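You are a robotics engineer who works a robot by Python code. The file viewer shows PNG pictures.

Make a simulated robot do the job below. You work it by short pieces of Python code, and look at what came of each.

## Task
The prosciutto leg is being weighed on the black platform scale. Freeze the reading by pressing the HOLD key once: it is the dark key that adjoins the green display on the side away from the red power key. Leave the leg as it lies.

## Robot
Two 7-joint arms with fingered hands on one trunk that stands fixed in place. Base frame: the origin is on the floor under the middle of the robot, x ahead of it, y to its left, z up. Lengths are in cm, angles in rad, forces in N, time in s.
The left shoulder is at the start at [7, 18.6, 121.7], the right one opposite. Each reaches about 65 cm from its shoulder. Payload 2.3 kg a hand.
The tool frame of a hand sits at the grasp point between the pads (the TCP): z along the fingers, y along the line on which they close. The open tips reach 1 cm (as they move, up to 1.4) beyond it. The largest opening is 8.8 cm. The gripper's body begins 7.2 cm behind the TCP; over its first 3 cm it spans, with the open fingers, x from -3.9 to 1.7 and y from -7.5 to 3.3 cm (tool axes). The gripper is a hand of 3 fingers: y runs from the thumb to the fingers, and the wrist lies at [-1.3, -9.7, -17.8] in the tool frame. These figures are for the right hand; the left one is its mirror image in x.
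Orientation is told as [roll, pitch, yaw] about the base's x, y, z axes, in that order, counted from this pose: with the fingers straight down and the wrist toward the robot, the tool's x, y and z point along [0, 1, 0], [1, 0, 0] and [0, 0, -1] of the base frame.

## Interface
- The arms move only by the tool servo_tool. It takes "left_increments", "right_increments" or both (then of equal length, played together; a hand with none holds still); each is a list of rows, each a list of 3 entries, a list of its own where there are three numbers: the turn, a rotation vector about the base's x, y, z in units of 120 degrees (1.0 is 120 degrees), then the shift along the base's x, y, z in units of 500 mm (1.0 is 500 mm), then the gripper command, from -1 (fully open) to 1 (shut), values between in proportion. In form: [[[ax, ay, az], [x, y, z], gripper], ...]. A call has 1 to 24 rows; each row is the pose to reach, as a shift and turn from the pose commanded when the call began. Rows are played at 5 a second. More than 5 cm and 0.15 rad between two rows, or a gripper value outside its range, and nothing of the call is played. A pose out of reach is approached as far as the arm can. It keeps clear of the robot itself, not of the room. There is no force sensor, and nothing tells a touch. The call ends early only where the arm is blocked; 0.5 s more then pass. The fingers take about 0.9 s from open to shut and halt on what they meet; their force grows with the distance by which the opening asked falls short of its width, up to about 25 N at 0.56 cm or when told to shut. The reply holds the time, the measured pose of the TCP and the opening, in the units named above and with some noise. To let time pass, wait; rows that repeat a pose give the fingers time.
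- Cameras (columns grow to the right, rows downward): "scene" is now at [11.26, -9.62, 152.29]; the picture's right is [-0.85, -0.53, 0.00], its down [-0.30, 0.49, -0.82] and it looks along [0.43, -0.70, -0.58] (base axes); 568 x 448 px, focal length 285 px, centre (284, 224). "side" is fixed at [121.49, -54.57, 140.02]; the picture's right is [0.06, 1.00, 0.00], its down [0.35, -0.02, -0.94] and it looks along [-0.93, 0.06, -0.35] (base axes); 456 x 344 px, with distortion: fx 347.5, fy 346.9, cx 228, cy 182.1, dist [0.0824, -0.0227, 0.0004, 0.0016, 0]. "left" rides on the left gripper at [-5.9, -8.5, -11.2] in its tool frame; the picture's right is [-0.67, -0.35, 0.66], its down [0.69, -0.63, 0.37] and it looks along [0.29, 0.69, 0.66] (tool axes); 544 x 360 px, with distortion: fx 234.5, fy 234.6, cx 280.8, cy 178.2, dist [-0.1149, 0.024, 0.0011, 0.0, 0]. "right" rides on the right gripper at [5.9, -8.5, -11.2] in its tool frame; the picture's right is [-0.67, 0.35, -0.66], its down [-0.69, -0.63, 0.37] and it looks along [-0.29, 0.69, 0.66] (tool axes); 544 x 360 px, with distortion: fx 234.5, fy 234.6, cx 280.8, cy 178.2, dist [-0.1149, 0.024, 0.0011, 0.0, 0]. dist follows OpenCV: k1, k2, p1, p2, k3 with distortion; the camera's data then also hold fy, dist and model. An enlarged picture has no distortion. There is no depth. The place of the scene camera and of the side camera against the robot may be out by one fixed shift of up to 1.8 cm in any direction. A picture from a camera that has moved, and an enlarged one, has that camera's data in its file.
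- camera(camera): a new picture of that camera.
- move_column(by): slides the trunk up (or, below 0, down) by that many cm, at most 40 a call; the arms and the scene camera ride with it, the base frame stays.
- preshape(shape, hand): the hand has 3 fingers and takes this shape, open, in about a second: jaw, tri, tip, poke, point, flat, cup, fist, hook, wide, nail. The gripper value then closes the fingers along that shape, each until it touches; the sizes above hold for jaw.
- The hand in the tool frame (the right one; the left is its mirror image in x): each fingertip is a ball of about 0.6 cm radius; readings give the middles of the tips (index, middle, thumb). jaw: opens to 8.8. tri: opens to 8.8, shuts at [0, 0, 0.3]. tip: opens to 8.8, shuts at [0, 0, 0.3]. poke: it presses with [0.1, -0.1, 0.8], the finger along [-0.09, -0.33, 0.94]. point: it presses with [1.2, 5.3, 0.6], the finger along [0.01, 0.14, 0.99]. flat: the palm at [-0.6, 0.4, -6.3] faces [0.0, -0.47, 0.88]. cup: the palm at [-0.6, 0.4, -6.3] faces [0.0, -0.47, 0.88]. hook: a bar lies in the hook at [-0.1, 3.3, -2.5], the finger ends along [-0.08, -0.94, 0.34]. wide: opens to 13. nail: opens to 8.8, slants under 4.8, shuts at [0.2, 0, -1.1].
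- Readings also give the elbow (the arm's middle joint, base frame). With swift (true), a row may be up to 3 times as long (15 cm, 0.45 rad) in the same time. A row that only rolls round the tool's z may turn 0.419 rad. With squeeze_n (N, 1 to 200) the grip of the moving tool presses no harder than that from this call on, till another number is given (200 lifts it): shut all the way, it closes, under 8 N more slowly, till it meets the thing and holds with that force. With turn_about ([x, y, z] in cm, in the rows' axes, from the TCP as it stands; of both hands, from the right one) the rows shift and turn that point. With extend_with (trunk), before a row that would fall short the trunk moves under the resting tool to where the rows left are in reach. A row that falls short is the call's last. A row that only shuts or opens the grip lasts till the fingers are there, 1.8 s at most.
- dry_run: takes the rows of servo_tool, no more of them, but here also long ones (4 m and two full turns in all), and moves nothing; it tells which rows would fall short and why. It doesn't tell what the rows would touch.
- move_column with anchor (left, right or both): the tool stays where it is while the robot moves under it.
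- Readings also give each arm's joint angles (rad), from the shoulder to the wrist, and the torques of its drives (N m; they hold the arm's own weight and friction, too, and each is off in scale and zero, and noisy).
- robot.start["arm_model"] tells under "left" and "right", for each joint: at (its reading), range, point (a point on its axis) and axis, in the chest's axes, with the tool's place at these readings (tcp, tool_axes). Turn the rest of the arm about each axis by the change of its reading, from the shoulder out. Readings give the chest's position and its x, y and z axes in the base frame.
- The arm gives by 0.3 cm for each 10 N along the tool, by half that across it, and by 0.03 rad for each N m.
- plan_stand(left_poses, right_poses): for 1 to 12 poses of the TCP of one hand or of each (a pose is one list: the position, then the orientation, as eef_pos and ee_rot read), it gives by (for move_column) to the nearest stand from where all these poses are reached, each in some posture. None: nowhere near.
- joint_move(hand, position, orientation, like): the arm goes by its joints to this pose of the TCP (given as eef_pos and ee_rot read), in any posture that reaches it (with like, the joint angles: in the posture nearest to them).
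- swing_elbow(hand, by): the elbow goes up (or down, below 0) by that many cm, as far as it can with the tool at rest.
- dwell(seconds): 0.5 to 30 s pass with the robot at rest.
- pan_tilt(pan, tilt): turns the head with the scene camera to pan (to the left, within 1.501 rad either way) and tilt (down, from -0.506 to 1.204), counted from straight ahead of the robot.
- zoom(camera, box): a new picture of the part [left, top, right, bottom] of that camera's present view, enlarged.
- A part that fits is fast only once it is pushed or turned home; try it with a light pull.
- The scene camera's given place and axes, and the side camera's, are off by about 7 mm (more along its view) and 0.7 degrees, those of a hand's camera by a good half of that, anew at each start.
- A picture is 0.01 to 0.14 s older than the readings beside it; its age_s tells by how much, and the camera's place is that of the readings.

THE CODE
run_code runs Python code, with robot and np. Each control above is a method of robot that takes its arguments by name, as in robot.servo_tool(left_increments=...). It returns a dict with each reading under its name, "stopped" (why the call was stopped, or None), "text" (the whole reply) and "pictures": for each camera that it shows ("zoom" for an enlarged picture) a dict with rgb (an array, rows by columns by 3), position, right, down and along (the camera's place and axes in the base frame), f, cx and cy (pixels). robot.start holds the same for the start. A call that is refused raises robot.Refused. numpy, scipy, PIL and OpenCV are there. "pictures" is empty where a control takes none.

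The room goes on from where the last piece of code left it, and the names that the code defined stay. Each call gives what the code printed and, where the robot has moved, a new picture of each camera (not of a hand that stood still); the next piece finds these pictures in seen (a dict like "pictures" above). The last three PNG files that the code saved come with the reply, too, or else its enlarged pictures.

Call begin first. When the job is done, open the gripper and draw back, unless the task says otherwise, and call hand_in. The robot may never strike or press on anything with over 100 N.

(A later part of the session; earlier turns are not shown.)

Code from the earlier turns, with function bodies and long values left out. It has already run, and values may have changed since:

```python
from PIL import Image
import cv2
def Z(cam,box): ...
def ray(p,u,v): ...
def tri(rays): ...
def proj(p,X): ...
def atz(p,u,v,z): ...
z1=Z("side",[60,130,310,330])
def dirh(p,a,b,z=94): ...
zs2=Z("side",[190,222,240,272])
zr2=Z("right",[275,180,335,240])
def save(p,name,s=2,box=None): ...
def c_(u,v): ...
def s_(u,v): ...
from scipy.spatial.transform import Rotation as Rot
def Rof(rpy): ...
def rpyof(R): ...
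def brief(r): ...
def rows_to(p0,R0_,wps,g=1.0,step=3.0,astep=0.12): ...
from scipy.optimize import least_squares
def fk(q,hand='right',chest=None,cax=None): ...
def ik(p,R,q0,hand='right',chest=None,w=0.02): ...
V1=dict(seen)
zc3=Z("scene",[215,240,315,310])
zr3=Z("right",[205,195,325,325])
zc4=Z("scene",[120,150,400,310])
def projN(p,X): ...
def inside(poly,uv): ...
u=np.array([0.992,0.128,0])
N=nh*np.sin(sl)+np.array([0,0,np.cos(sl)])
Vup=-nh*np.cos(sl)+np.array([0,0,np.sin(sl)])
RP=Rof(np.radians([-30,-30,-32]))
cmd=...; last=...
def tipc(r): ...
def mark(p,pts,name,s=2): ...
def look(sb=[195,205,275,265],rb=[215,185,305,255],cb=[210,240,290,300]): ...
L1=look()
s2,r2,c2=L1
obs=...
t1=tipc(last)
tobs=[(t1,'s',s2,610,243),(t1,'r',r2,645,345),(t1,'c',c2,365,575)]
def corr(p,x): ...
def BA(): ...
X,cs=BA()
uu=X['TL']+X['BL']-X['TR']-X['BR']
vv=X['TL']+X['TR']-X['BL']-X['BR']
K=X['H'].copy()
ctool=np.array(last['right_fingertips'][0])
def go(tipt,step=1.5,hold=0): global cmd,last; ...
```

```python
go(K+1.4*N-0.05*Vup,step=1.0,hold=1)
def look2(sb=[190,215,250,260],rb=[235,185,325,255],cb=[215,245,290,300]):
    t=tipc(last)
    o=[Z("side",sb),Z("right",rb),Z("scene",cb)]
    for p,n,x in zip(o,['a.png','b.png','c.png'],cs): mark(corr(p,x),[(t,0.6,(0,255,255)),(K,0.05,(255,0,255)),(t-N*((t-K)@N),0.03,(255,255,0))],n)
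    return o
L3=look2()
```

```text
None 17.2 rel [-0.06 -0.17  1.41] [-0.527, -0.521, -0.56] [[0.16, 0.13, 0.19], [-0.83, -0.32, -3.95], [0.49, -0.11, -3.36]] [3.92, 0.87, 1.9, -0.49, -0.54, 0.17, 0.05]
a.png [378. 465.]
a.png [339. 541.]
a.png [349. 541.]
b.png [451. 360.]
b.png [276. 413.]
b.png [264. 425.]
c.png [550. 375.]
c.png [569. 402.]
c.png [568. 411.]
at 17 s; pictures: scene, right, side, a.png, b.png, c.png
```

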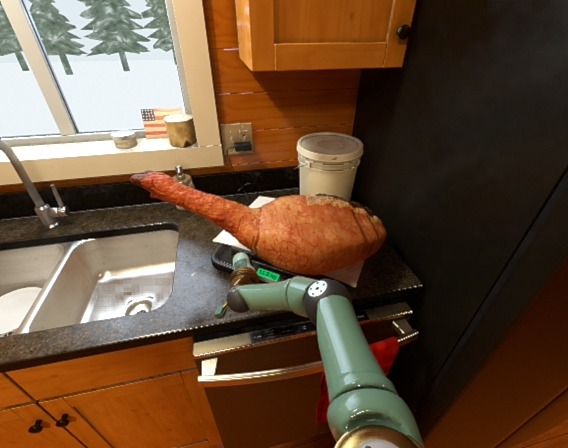

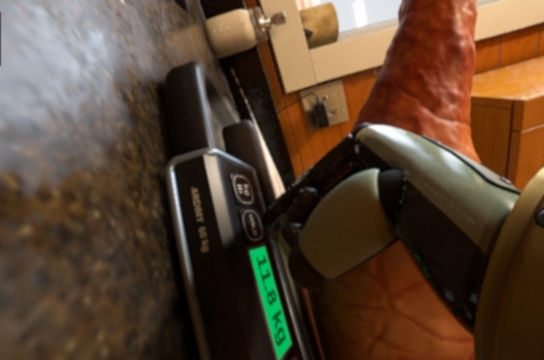

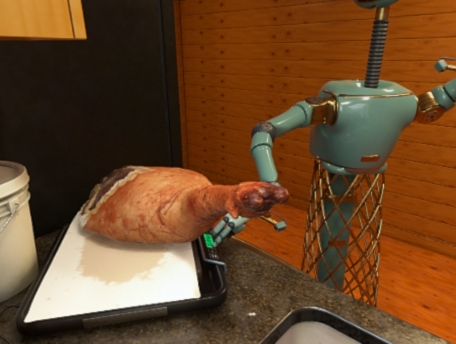

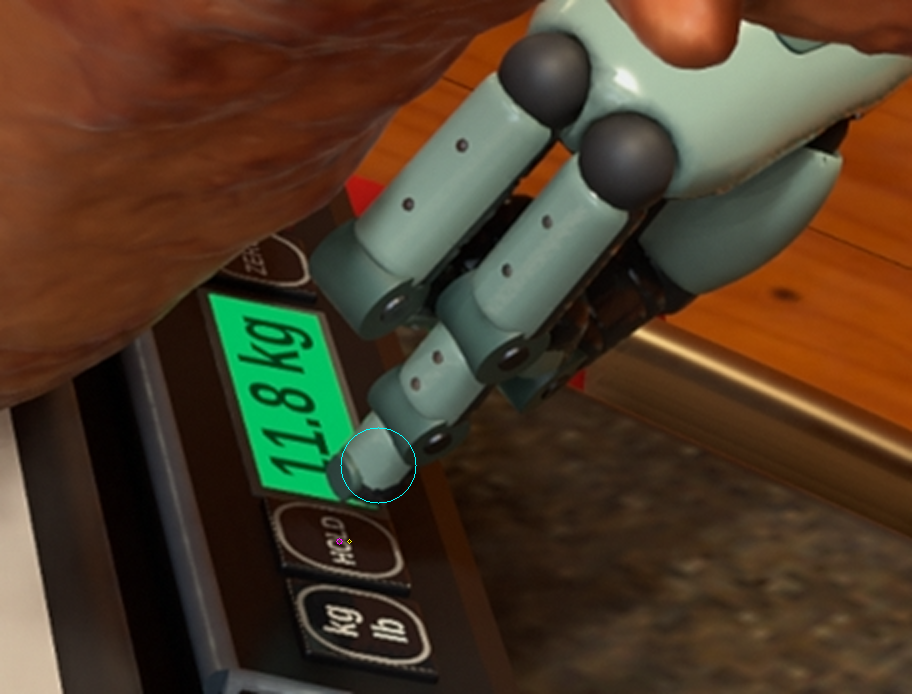

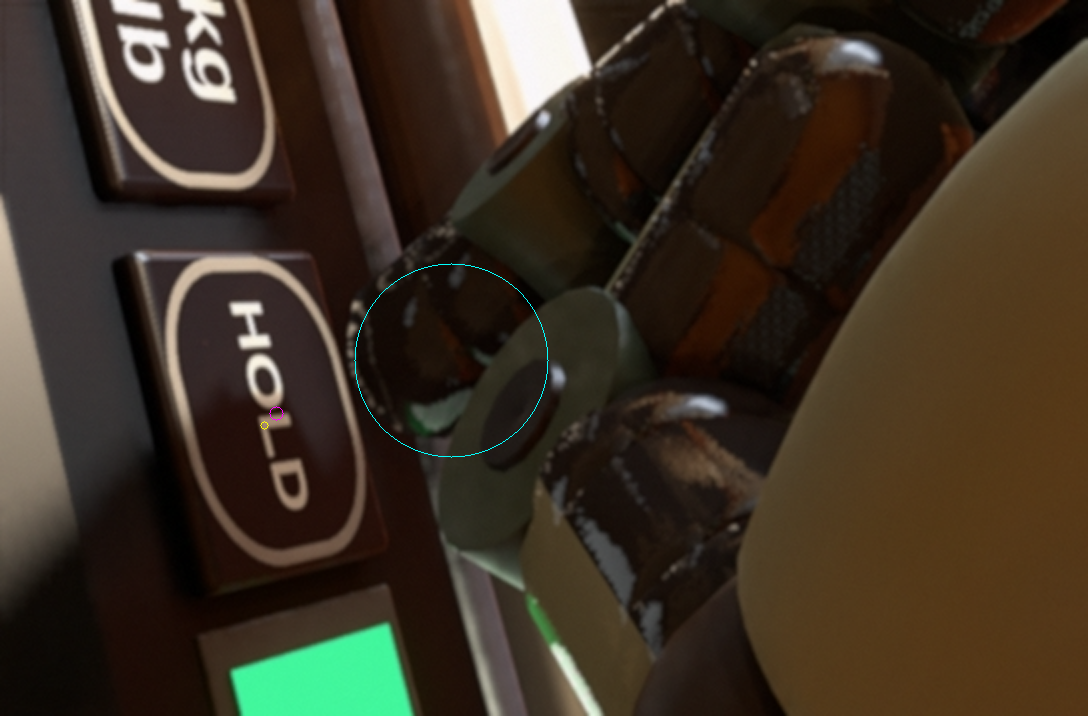

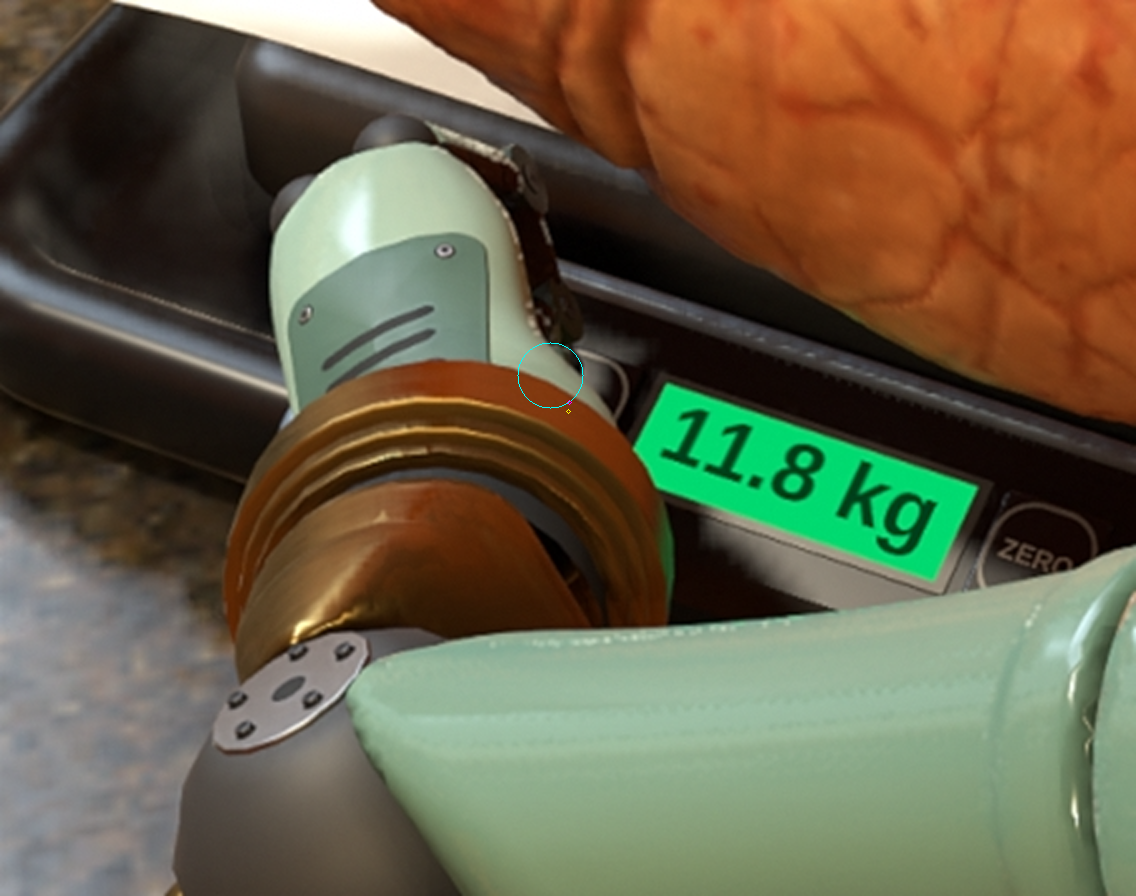

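```python
go(K+0.3*N-0.05*Vup,step=0.4,hold=1)
L4=look2(rb=[225,195,325,355])
```

```text
None 18.2 rel [ 0.05 -0.13  0.33] [-0.529, -0.523, -0.556] [[0.21, 0.16, 0.35], [-0.83, -0.32, -3.95], [0.49, -0.11, -3.36]] [3.13, 0.64, 1.45, -0.36, -0.07, 0.03, 0.05]
a.png [354. 527.]
a.png [339. 541.]
a.png [347. 544.]
b.png [505. 104.]
b.png [492. 113.]
b.png [486. 110.]
c.png [559. 398.]
c.png [568. 401.]
c.png [563. 407.]
at 18 s; pictures: scene, right, side, a.png, b.png, c.png
```

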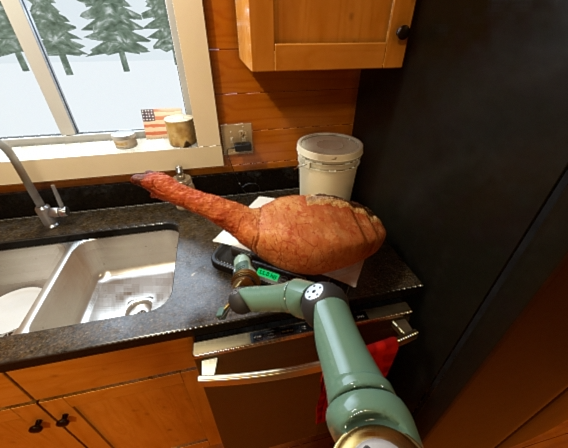

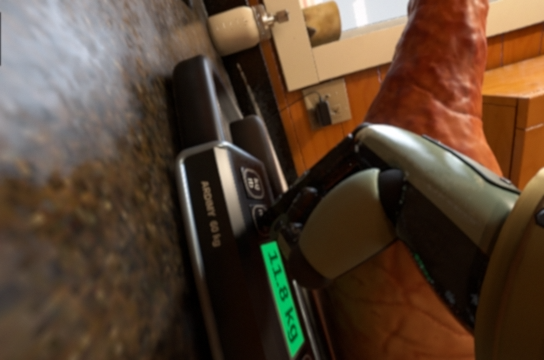

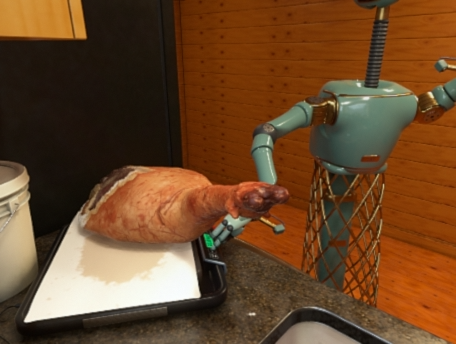

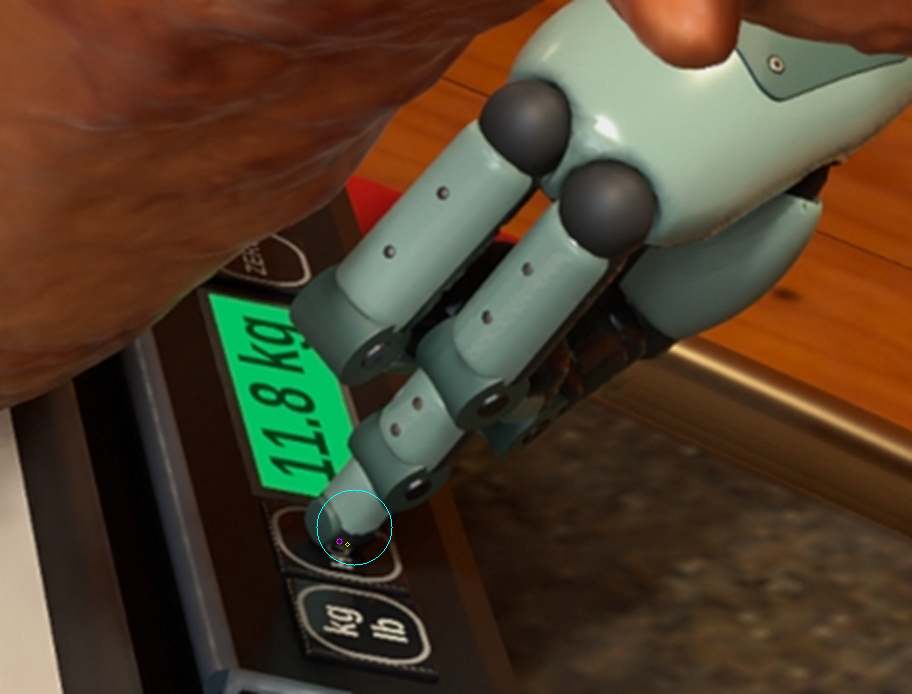

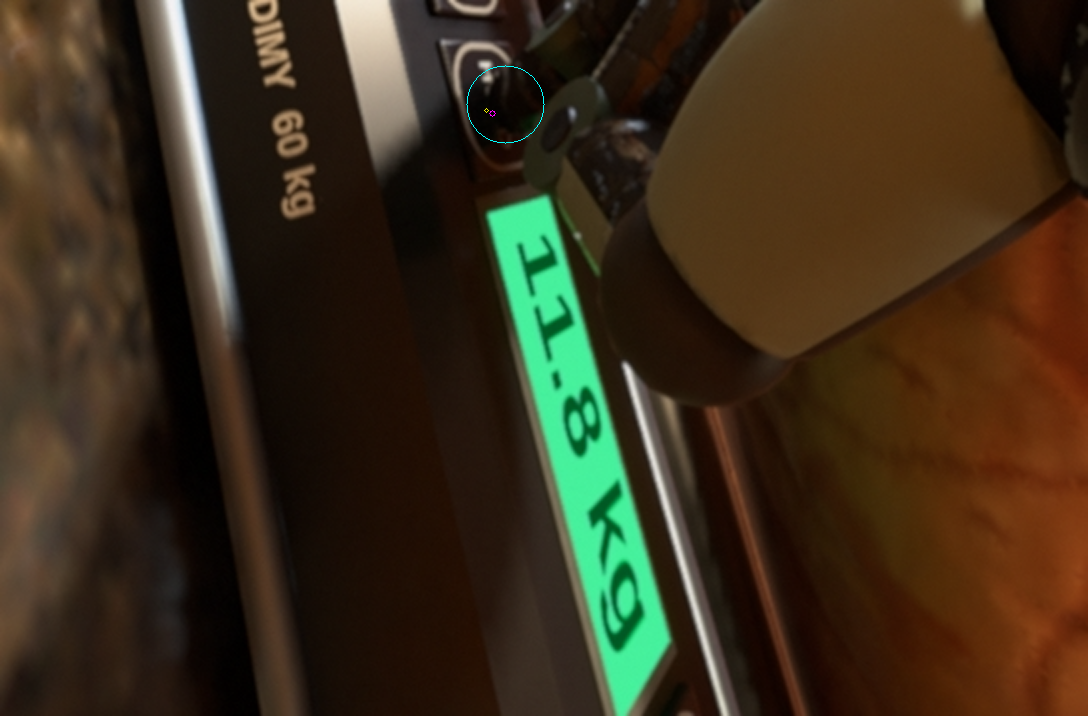

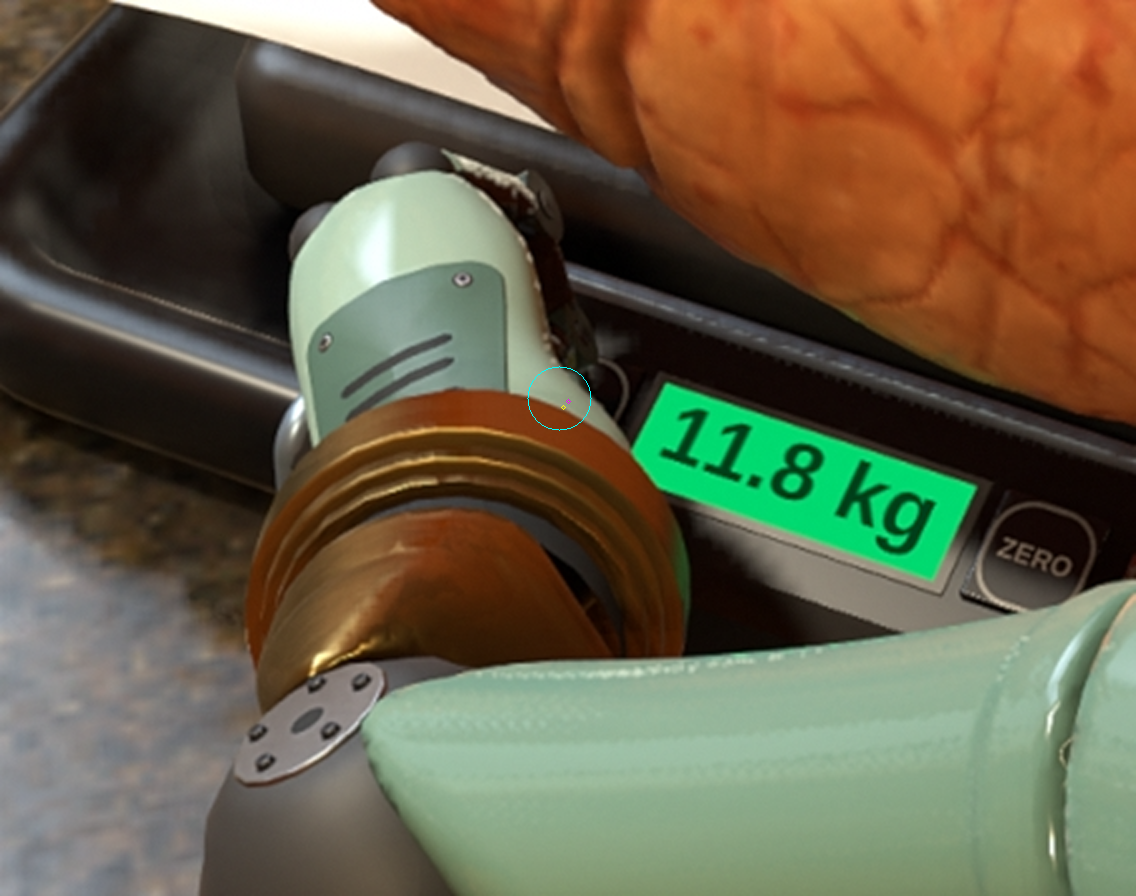

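```python
go(K+0.0*N-0.05*Vup,step=0.4,hold=1)
L5=look2(rb=[225,195,325,355])
```

```text
None 19.1 rel [-0.13 -0.11  0.43] [-0.531, -0.529, -0.559] [[0.08, 0.18, 0.33], [-0.83, -0.32, -3.95], [0.49, -0.11, -3.36]] [1.76, 0.03, 0.6, 0.1, 0.91, -0.39, 0.04]
a.png [353. 515.]
a.png [339. 541.]
a.png [344. 538.]
b.png [525. 104.]
b.png [502. 104.]
b.png [501. 112.]
c.png [566. 396.]
c.png [568. 400.]
c.png [572. 407.]
at 19 s; pictures: scene, side, a.png, b.png, c.png
```

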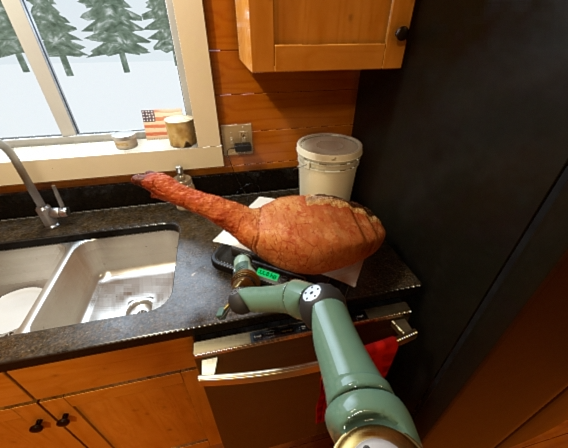

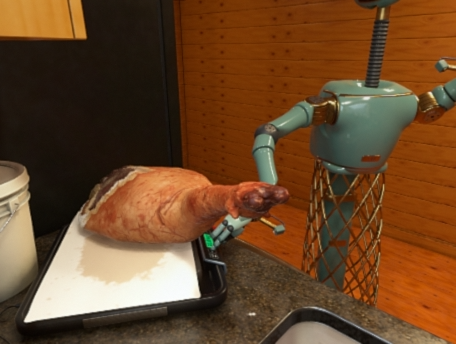

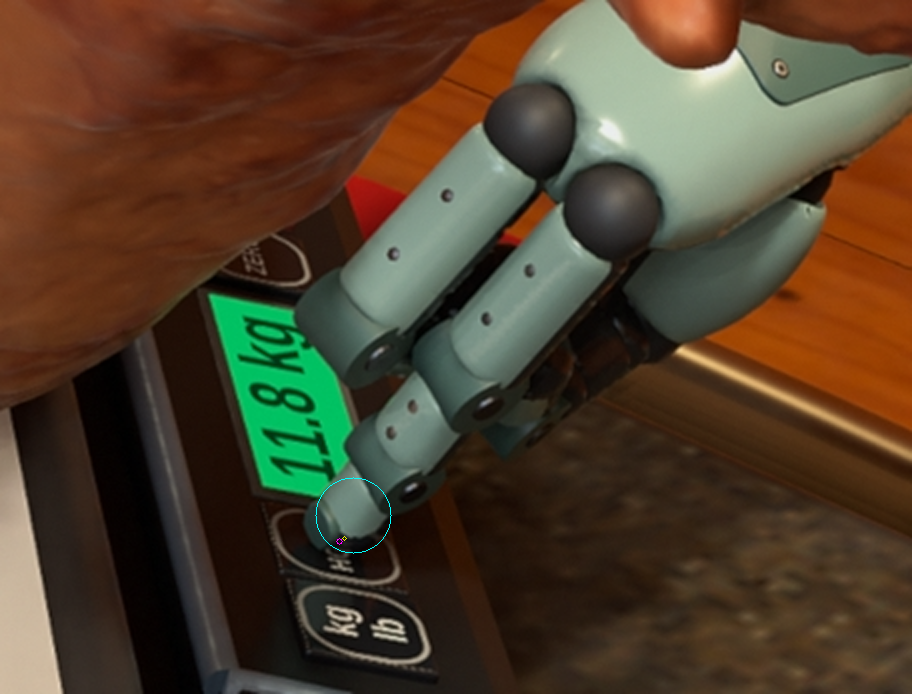

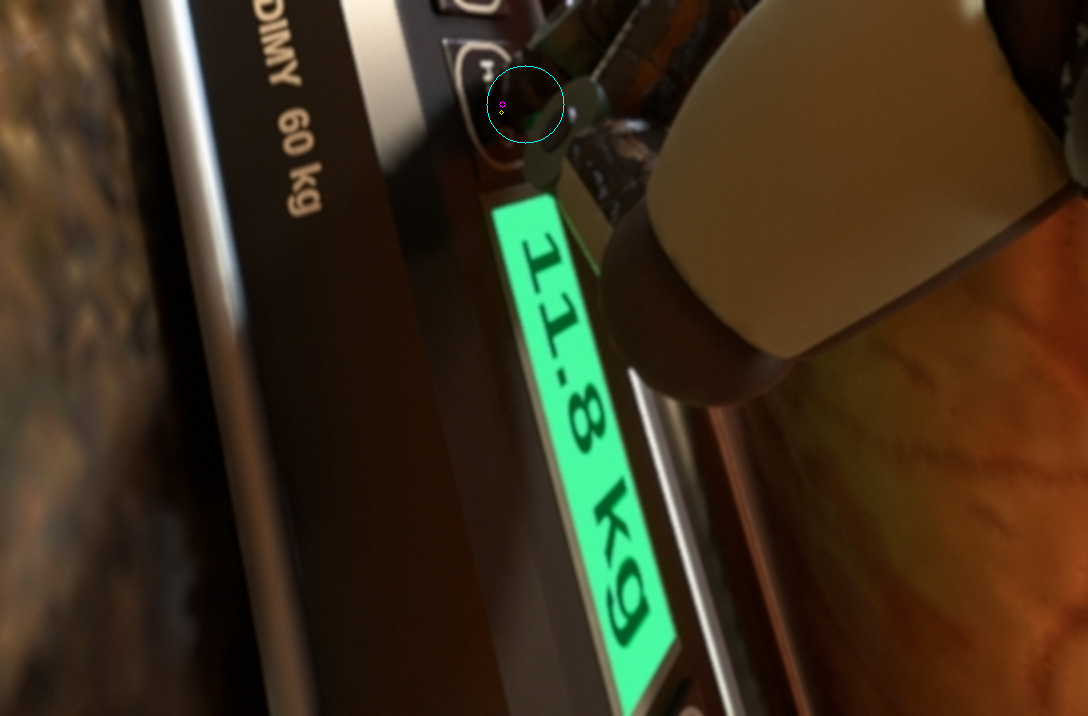

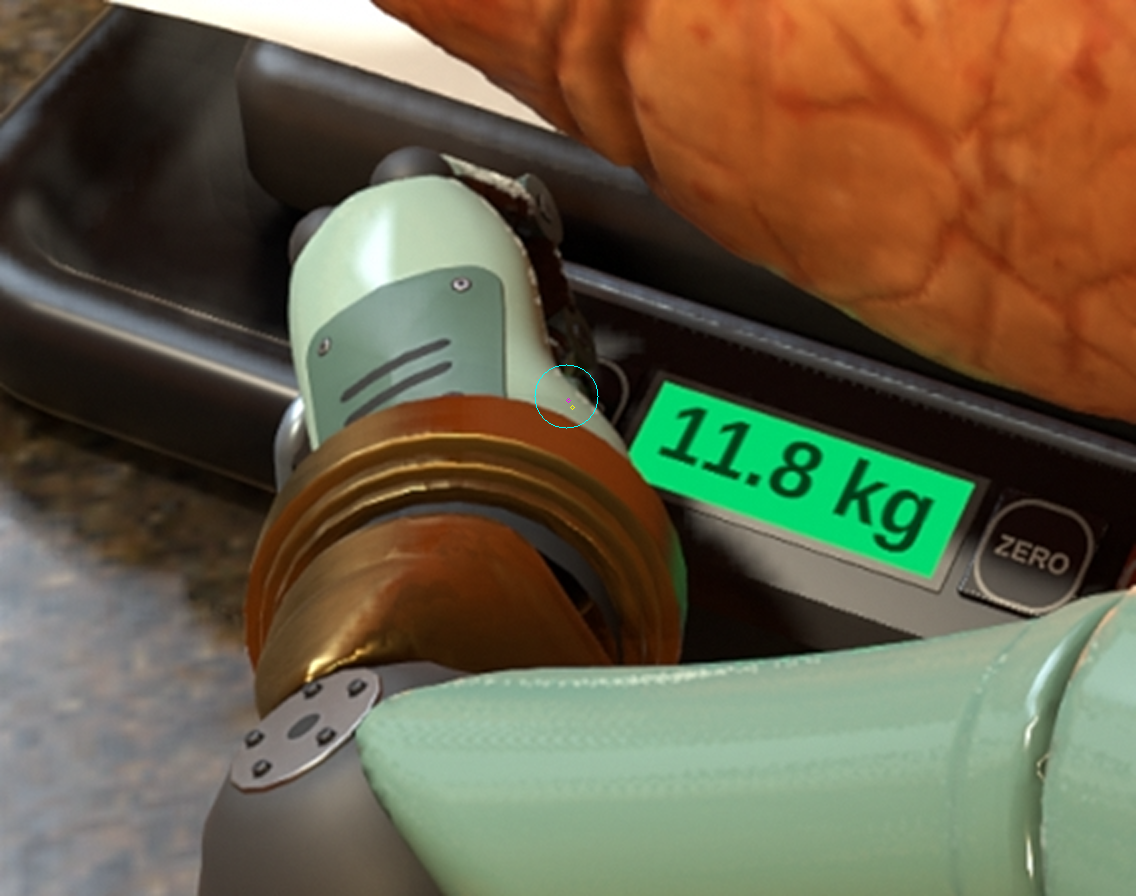

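```python
def force(r,tau0):
    q=np.array(r['right_joint angles']);p,R,_=fk(q);t=p+R@ctool;J=[]
    for i in range(7):
        dq=q.copy();dq[i]+=1e-4;p2,R2,_=fk(dq);J.append((p2+R2@ctool-t)/1e-4/100)
    J=np.array(J);dt=np.array(r['right_joint torques'])-tau0
    F=np.linalg.lstsq(J,dt,rcond=None)[0];return F.round(1),np.round([F@u,F@Vup,F@N],1)
tau0=np.array([3.92,0.87,1.9,-0.49,-0.54,0.17,0.05])
print(force(last,tau0))
def keyshift(a,b,box):
    f=lambda p: cv2.cvtColor(np.asarray(p['rgb']).astype(np.uint8),cv2.COLOR_RGB2GRAY).astype(np.float32)
    A=f(a)[box[1]:box[3],box[0]:box[2]];B=f(b)[box[1]:box[3],box[0]:box[2]]
    w=np.eye(2,3,dtype=np.float32)
    cc,w=cv2.findTransformECC(A,B,w,cv2.MOTION_TRANSLATION,(3,100,1e-6),None,1);return w[:,2].round(2),round(cc,2)
for L in (L4,L5): print(keyshift(L3[0],L[0],(140,277,204,294)),keyshift(L3[0],L[0],(150,300,215,330)))
print('px per cm along N',proj(L3[0],K-N)-proj(L3[0],K))
ims=[np.asarray(L[0]['rgb']).astype(np.uint8)[235:345,120:230] for L in (L3,L4,L5)]
Image.fromarray(np.hstack(ims)).resize((330*4,110*4),Image.LANCZOS).save('a.png')
```

```text
(array([ 0.8, -0.5, -6.4]), array([ 0.7, -1.6, -6.2]))
(array([-0.81,  2.06], dtype=float32), 0.86) (array([ 0.  , -0.02], dtype=float32), 0.98)
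(array([-1.36,  3.23], dtype=float32), 0.86) (array([ 0.01, -0.02], dtype=float32), 0.99)
px per cm along N [-10.2982103   27.00193279]
at 19 s; pictures: a.png
```

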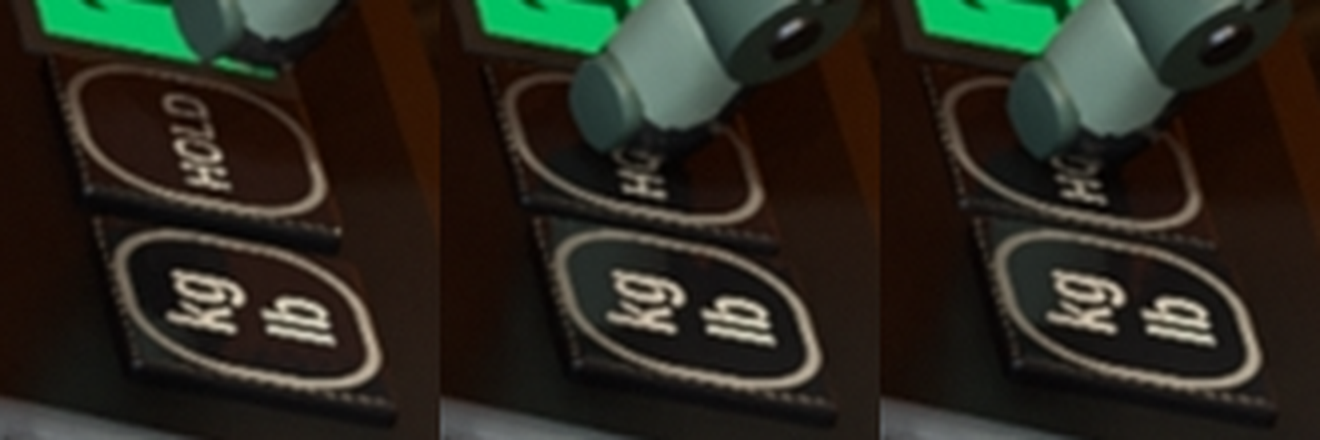

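```python
go(K-0.2*N-0.05*Vup,step=0.4,hold=1)
print(force(last,tau0))
s6=Z("side",[190,215,250,260])
print(keyshift(L3[0],s6,(140,277,204,294)),keyshift(L5[0],s6,(140,277,204,294)),keyshift(L3[0],s6,(150,300,215,330)))
ims=[np.asarray(p['rgb']).astype(np.uint8)[135:345,90:230] for p in (L3[0],L5[0],s6)]
Image.fromarray(np.hstack(ims)).resize((420*3,210*3),Image.LANCZOS).save('a.png')
```

```text
None 19.9 rel [-0.05 -0.17  0.39] [-0.531, -0.531, -0.559] [[0.2, 0.23, 0.36], [-0.83, -0.32, -3.95], [0.49, -0.11, -3.36]] [0.95, -0.1, 0.29, 0.29, 1.24, -0.55, 0.06]
(array([ 0.9, -0.8, -8.4]), array([ 0.8, -2.1, -8.2]))
(array([-1.36,  3.26], dtype=float32), 0.86) (array([-0.01,  0.03], dtype=float32), 1.0) (array([ 0.01, -0.02], dtype=float32), 0.99)
at 20 s; pictures: scene, side, a.png
```

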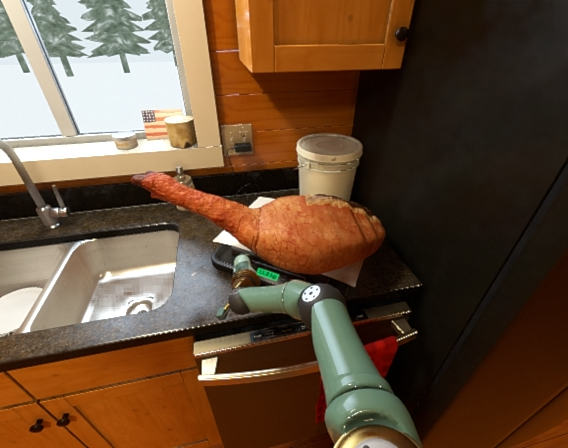

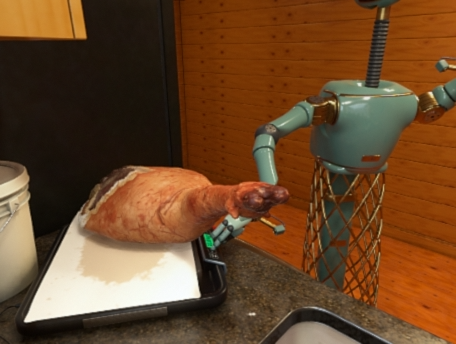

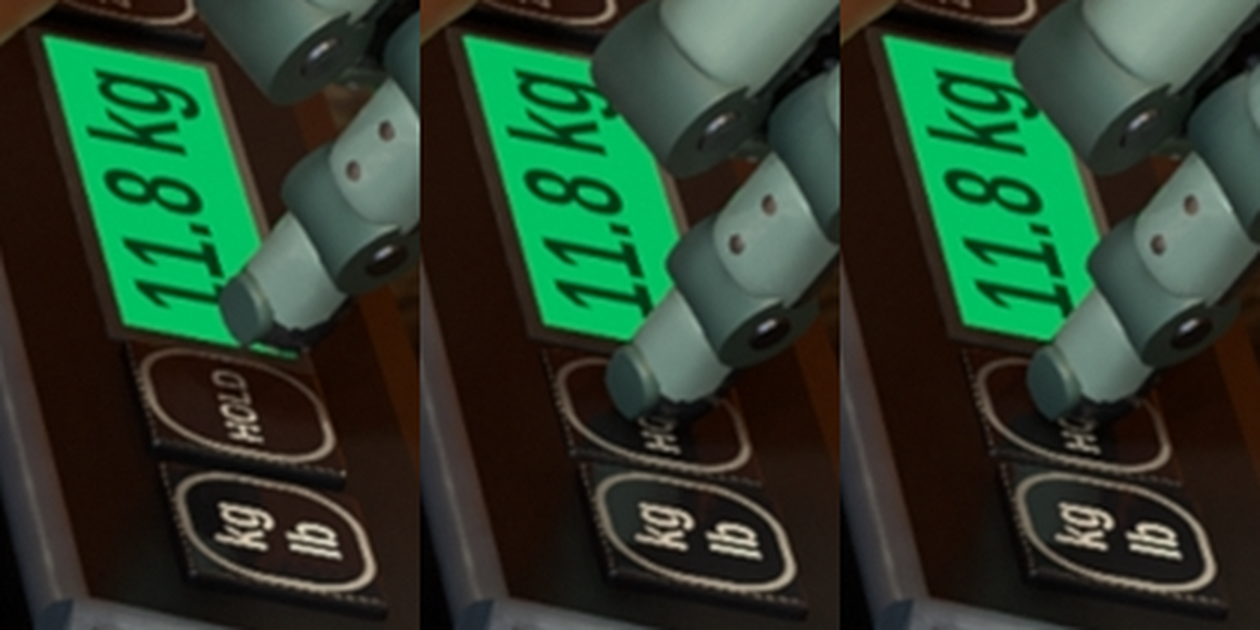

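```python
go(K+1.4*N-0.2*Vup,step=0.8)
go(K+2.6*N-2.8*Vup,step=1.5)
go(t1,step=2,hold=1)
a=Z("scene",[215,245,305,305]);b=Z("right",[195,185,295,345]);s7=Z("side",[190,215,250,260])
print(keyshift(L3[0],s7,(140,277,204,294)))
save(a,'a.png');save(b,'b.png');save(s7,'c.png')
```

```text
None 21.1 rel [-0.15 -0.4   1.28] [-0.529, -0.523, -0.557] [[0.22, -0.03, 0.22], [-0.83, -0.32, -3.95], [0.52, -0.35, -3.45]] [3.69, 0.77, 1.87, -0.42, -0.56, 0.17, 0.1]
None 22.0 rel [-0.2  -2.99  2.61] [-0.531, -0.524, -0.559] [[0.22, -0.03, 0.22], [-0.83, -0.32, -3.95], [0.52, -0.35, -3.45]] [3.87, 0.64, 1.92, -0.39, -0.5, 0.11, 0.03]
None 23.4 rel [-1.12 -6.77  7.93] [-0.528, -0.525, -0.559] [[0.16, 0.0, 0.32], [-0.83, -0.32, -3.95], [0.43, -0.28, -3.48]] [3.58, 0.22, 2.31, -0.19, -0.65, 0.12, 0.03]
(array([-0.01, -0.01], dtype=float32), 1.0)
at 23 s; pictures: scene, right, side, a.png, b.png, c.png
```

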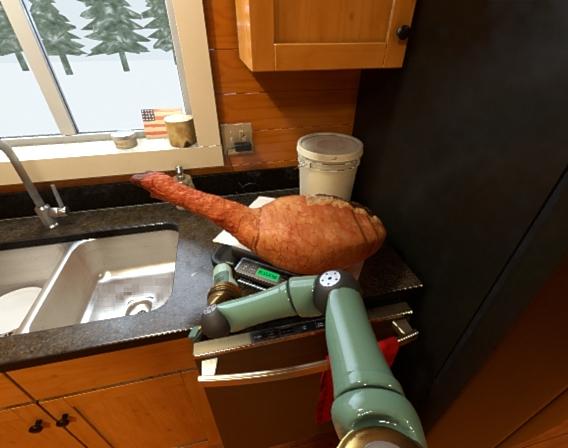

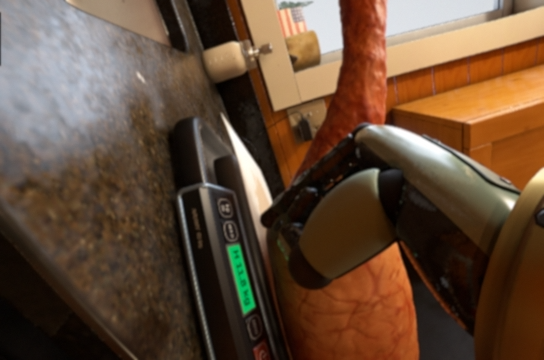

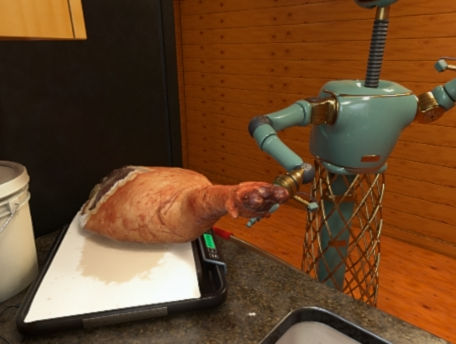

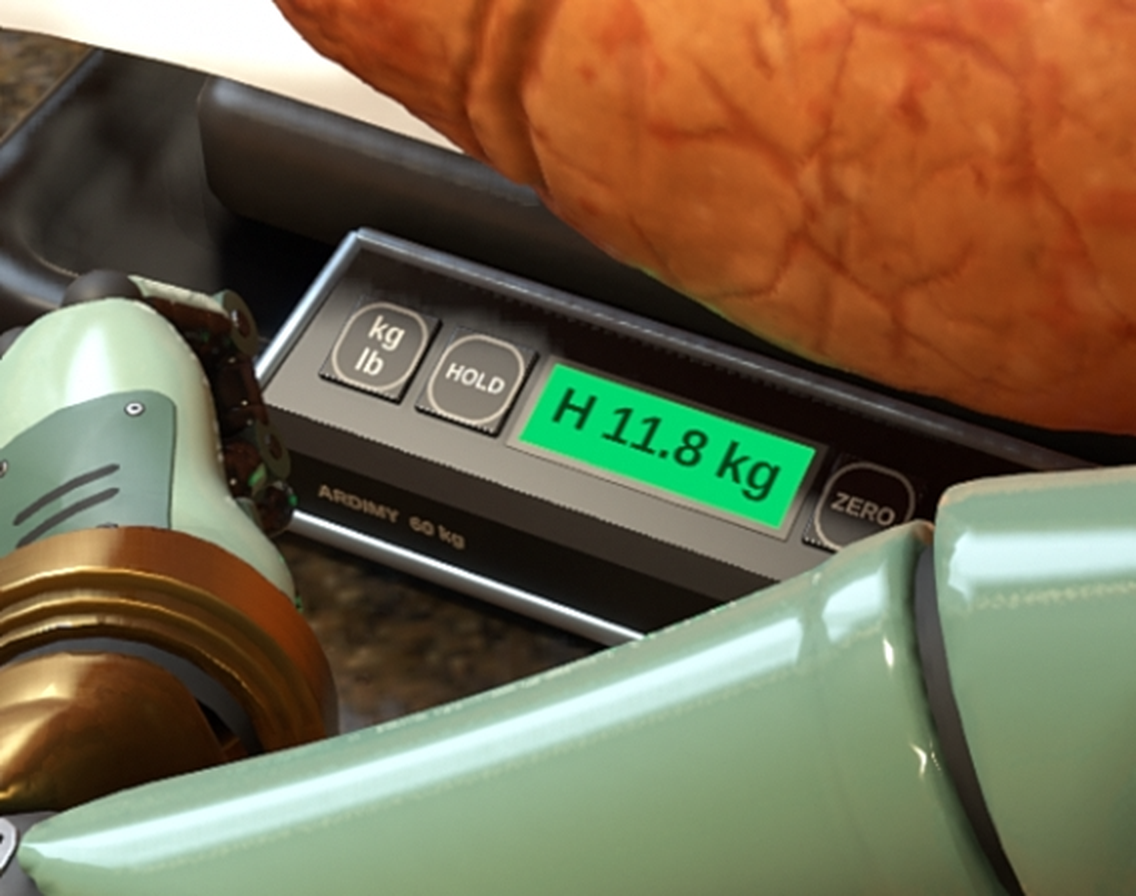

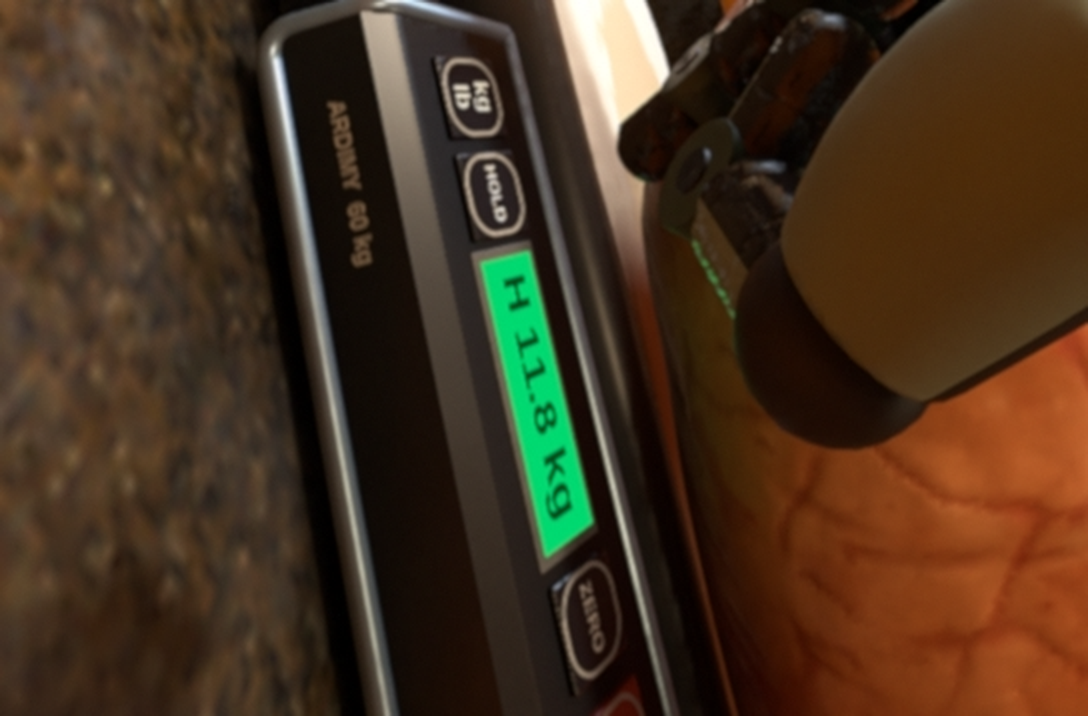

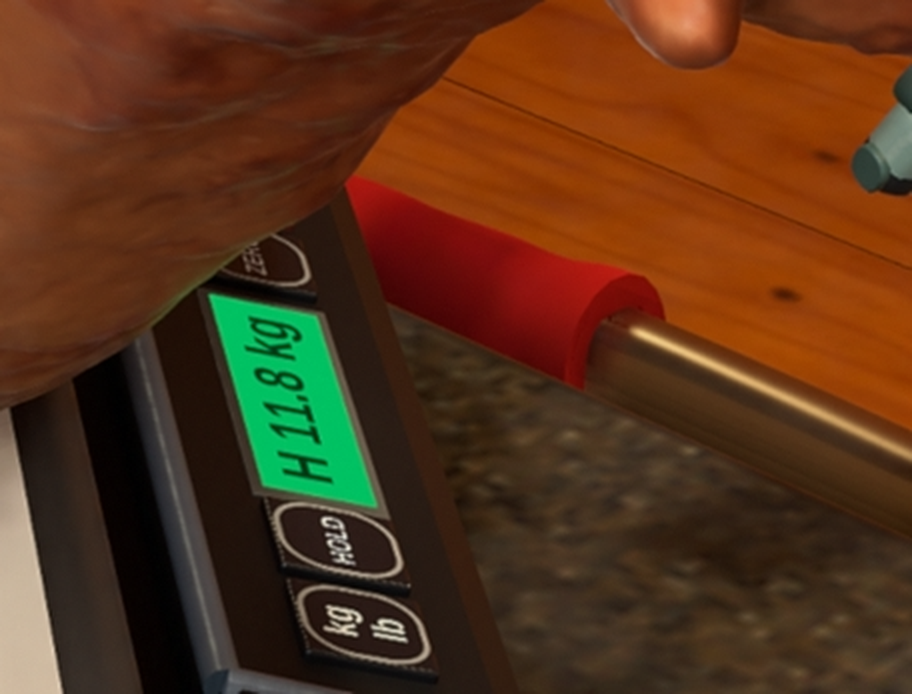

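```python
Rb=Rof(np.radians([0,-35,-40]));pb=np.array([42,-31,106.])
rows=rows_to(cmd[0],cmd[1],[(cmd[0]+[-2,5,2],RP),(pb,Rb)],step=2.5,astep=0.1)
d=robot.dry_run(right_increments=rows);print(d['text'])
if 'every row' in d['text']:
    r=robot.servo_tool(right_increments=rows);print(r['stopped'])
    r=robot.preshape(shape="jaw",hand="right")
    r=robot.dwell(seconds=3);brief(r);last=r
a=Z("scene",[120,150,400,310]);save(a,'a.png')
z9=Z("side",[60,130,310,330])
Image.fromarray(np.hstack([z1['rgb'],z9['rgb']])).save('b.png')
```

```text
every row is in reach
right fingertips at the last pose, as now bent (base frame): [[42.1, -30.8, 105.8], [39.4, -29.9, 109.1], [40.5, -29.1, 108.7]]
None
stopped None
time 29.6
right_eef_pos [41.81, -30.97, 106.14]
right_ee_rot [-0.006, -0.609, -0.697]
right_gripper_width 8.71
right_shape jaw
right_fingertips [[0.46, 4.72, 0.29], [-0.9, 5.07, 0.44], [-0.02, -5.05, 0.17]]
right_joint angles [1.456, 1.178, 1.374, 2.384, 0.133, 1.855, -1.288]
right_joint torques [2.89, 0.31, 2.14, 0.33, -0.69, 0.12, 0.06]
right_elbow [17.55, -38.99, 119.58]
chest position [0.49, -0.14, 121.28]
at 30 s; pictures: scene, right, side, a.png, b.png
```

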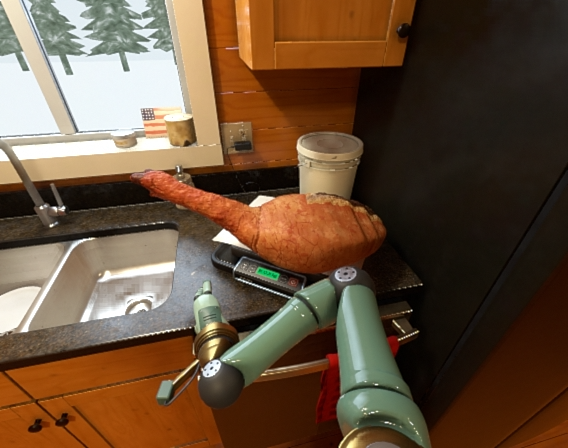

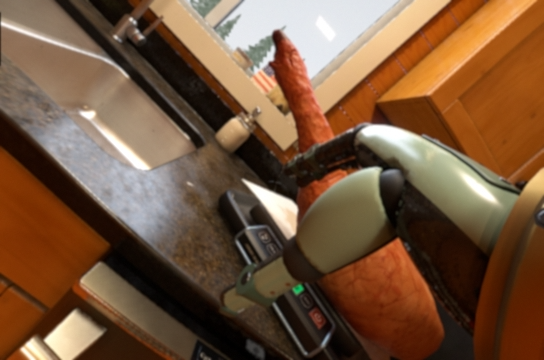

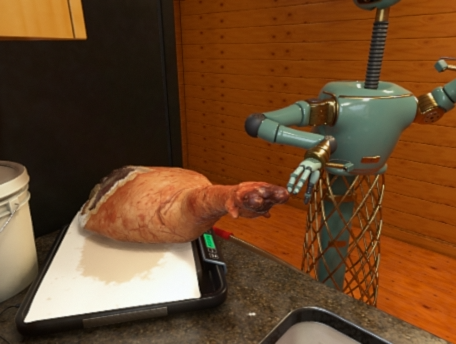

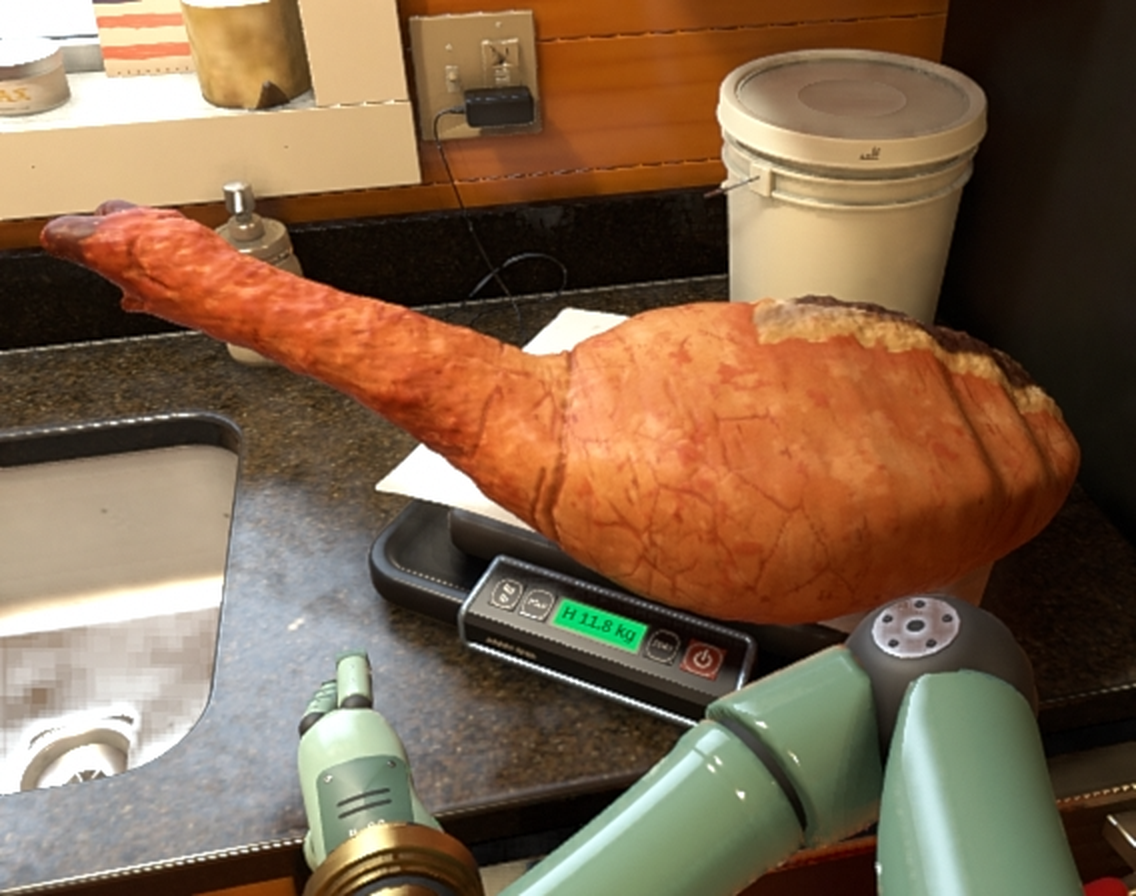

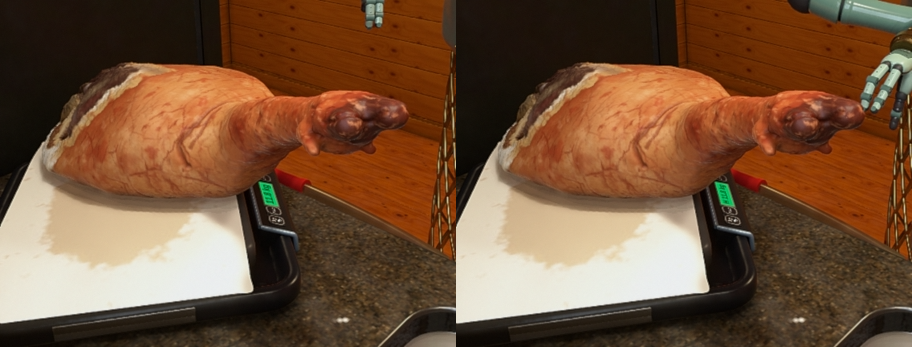

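Request:
hand_in()

```text
Handed in.
```

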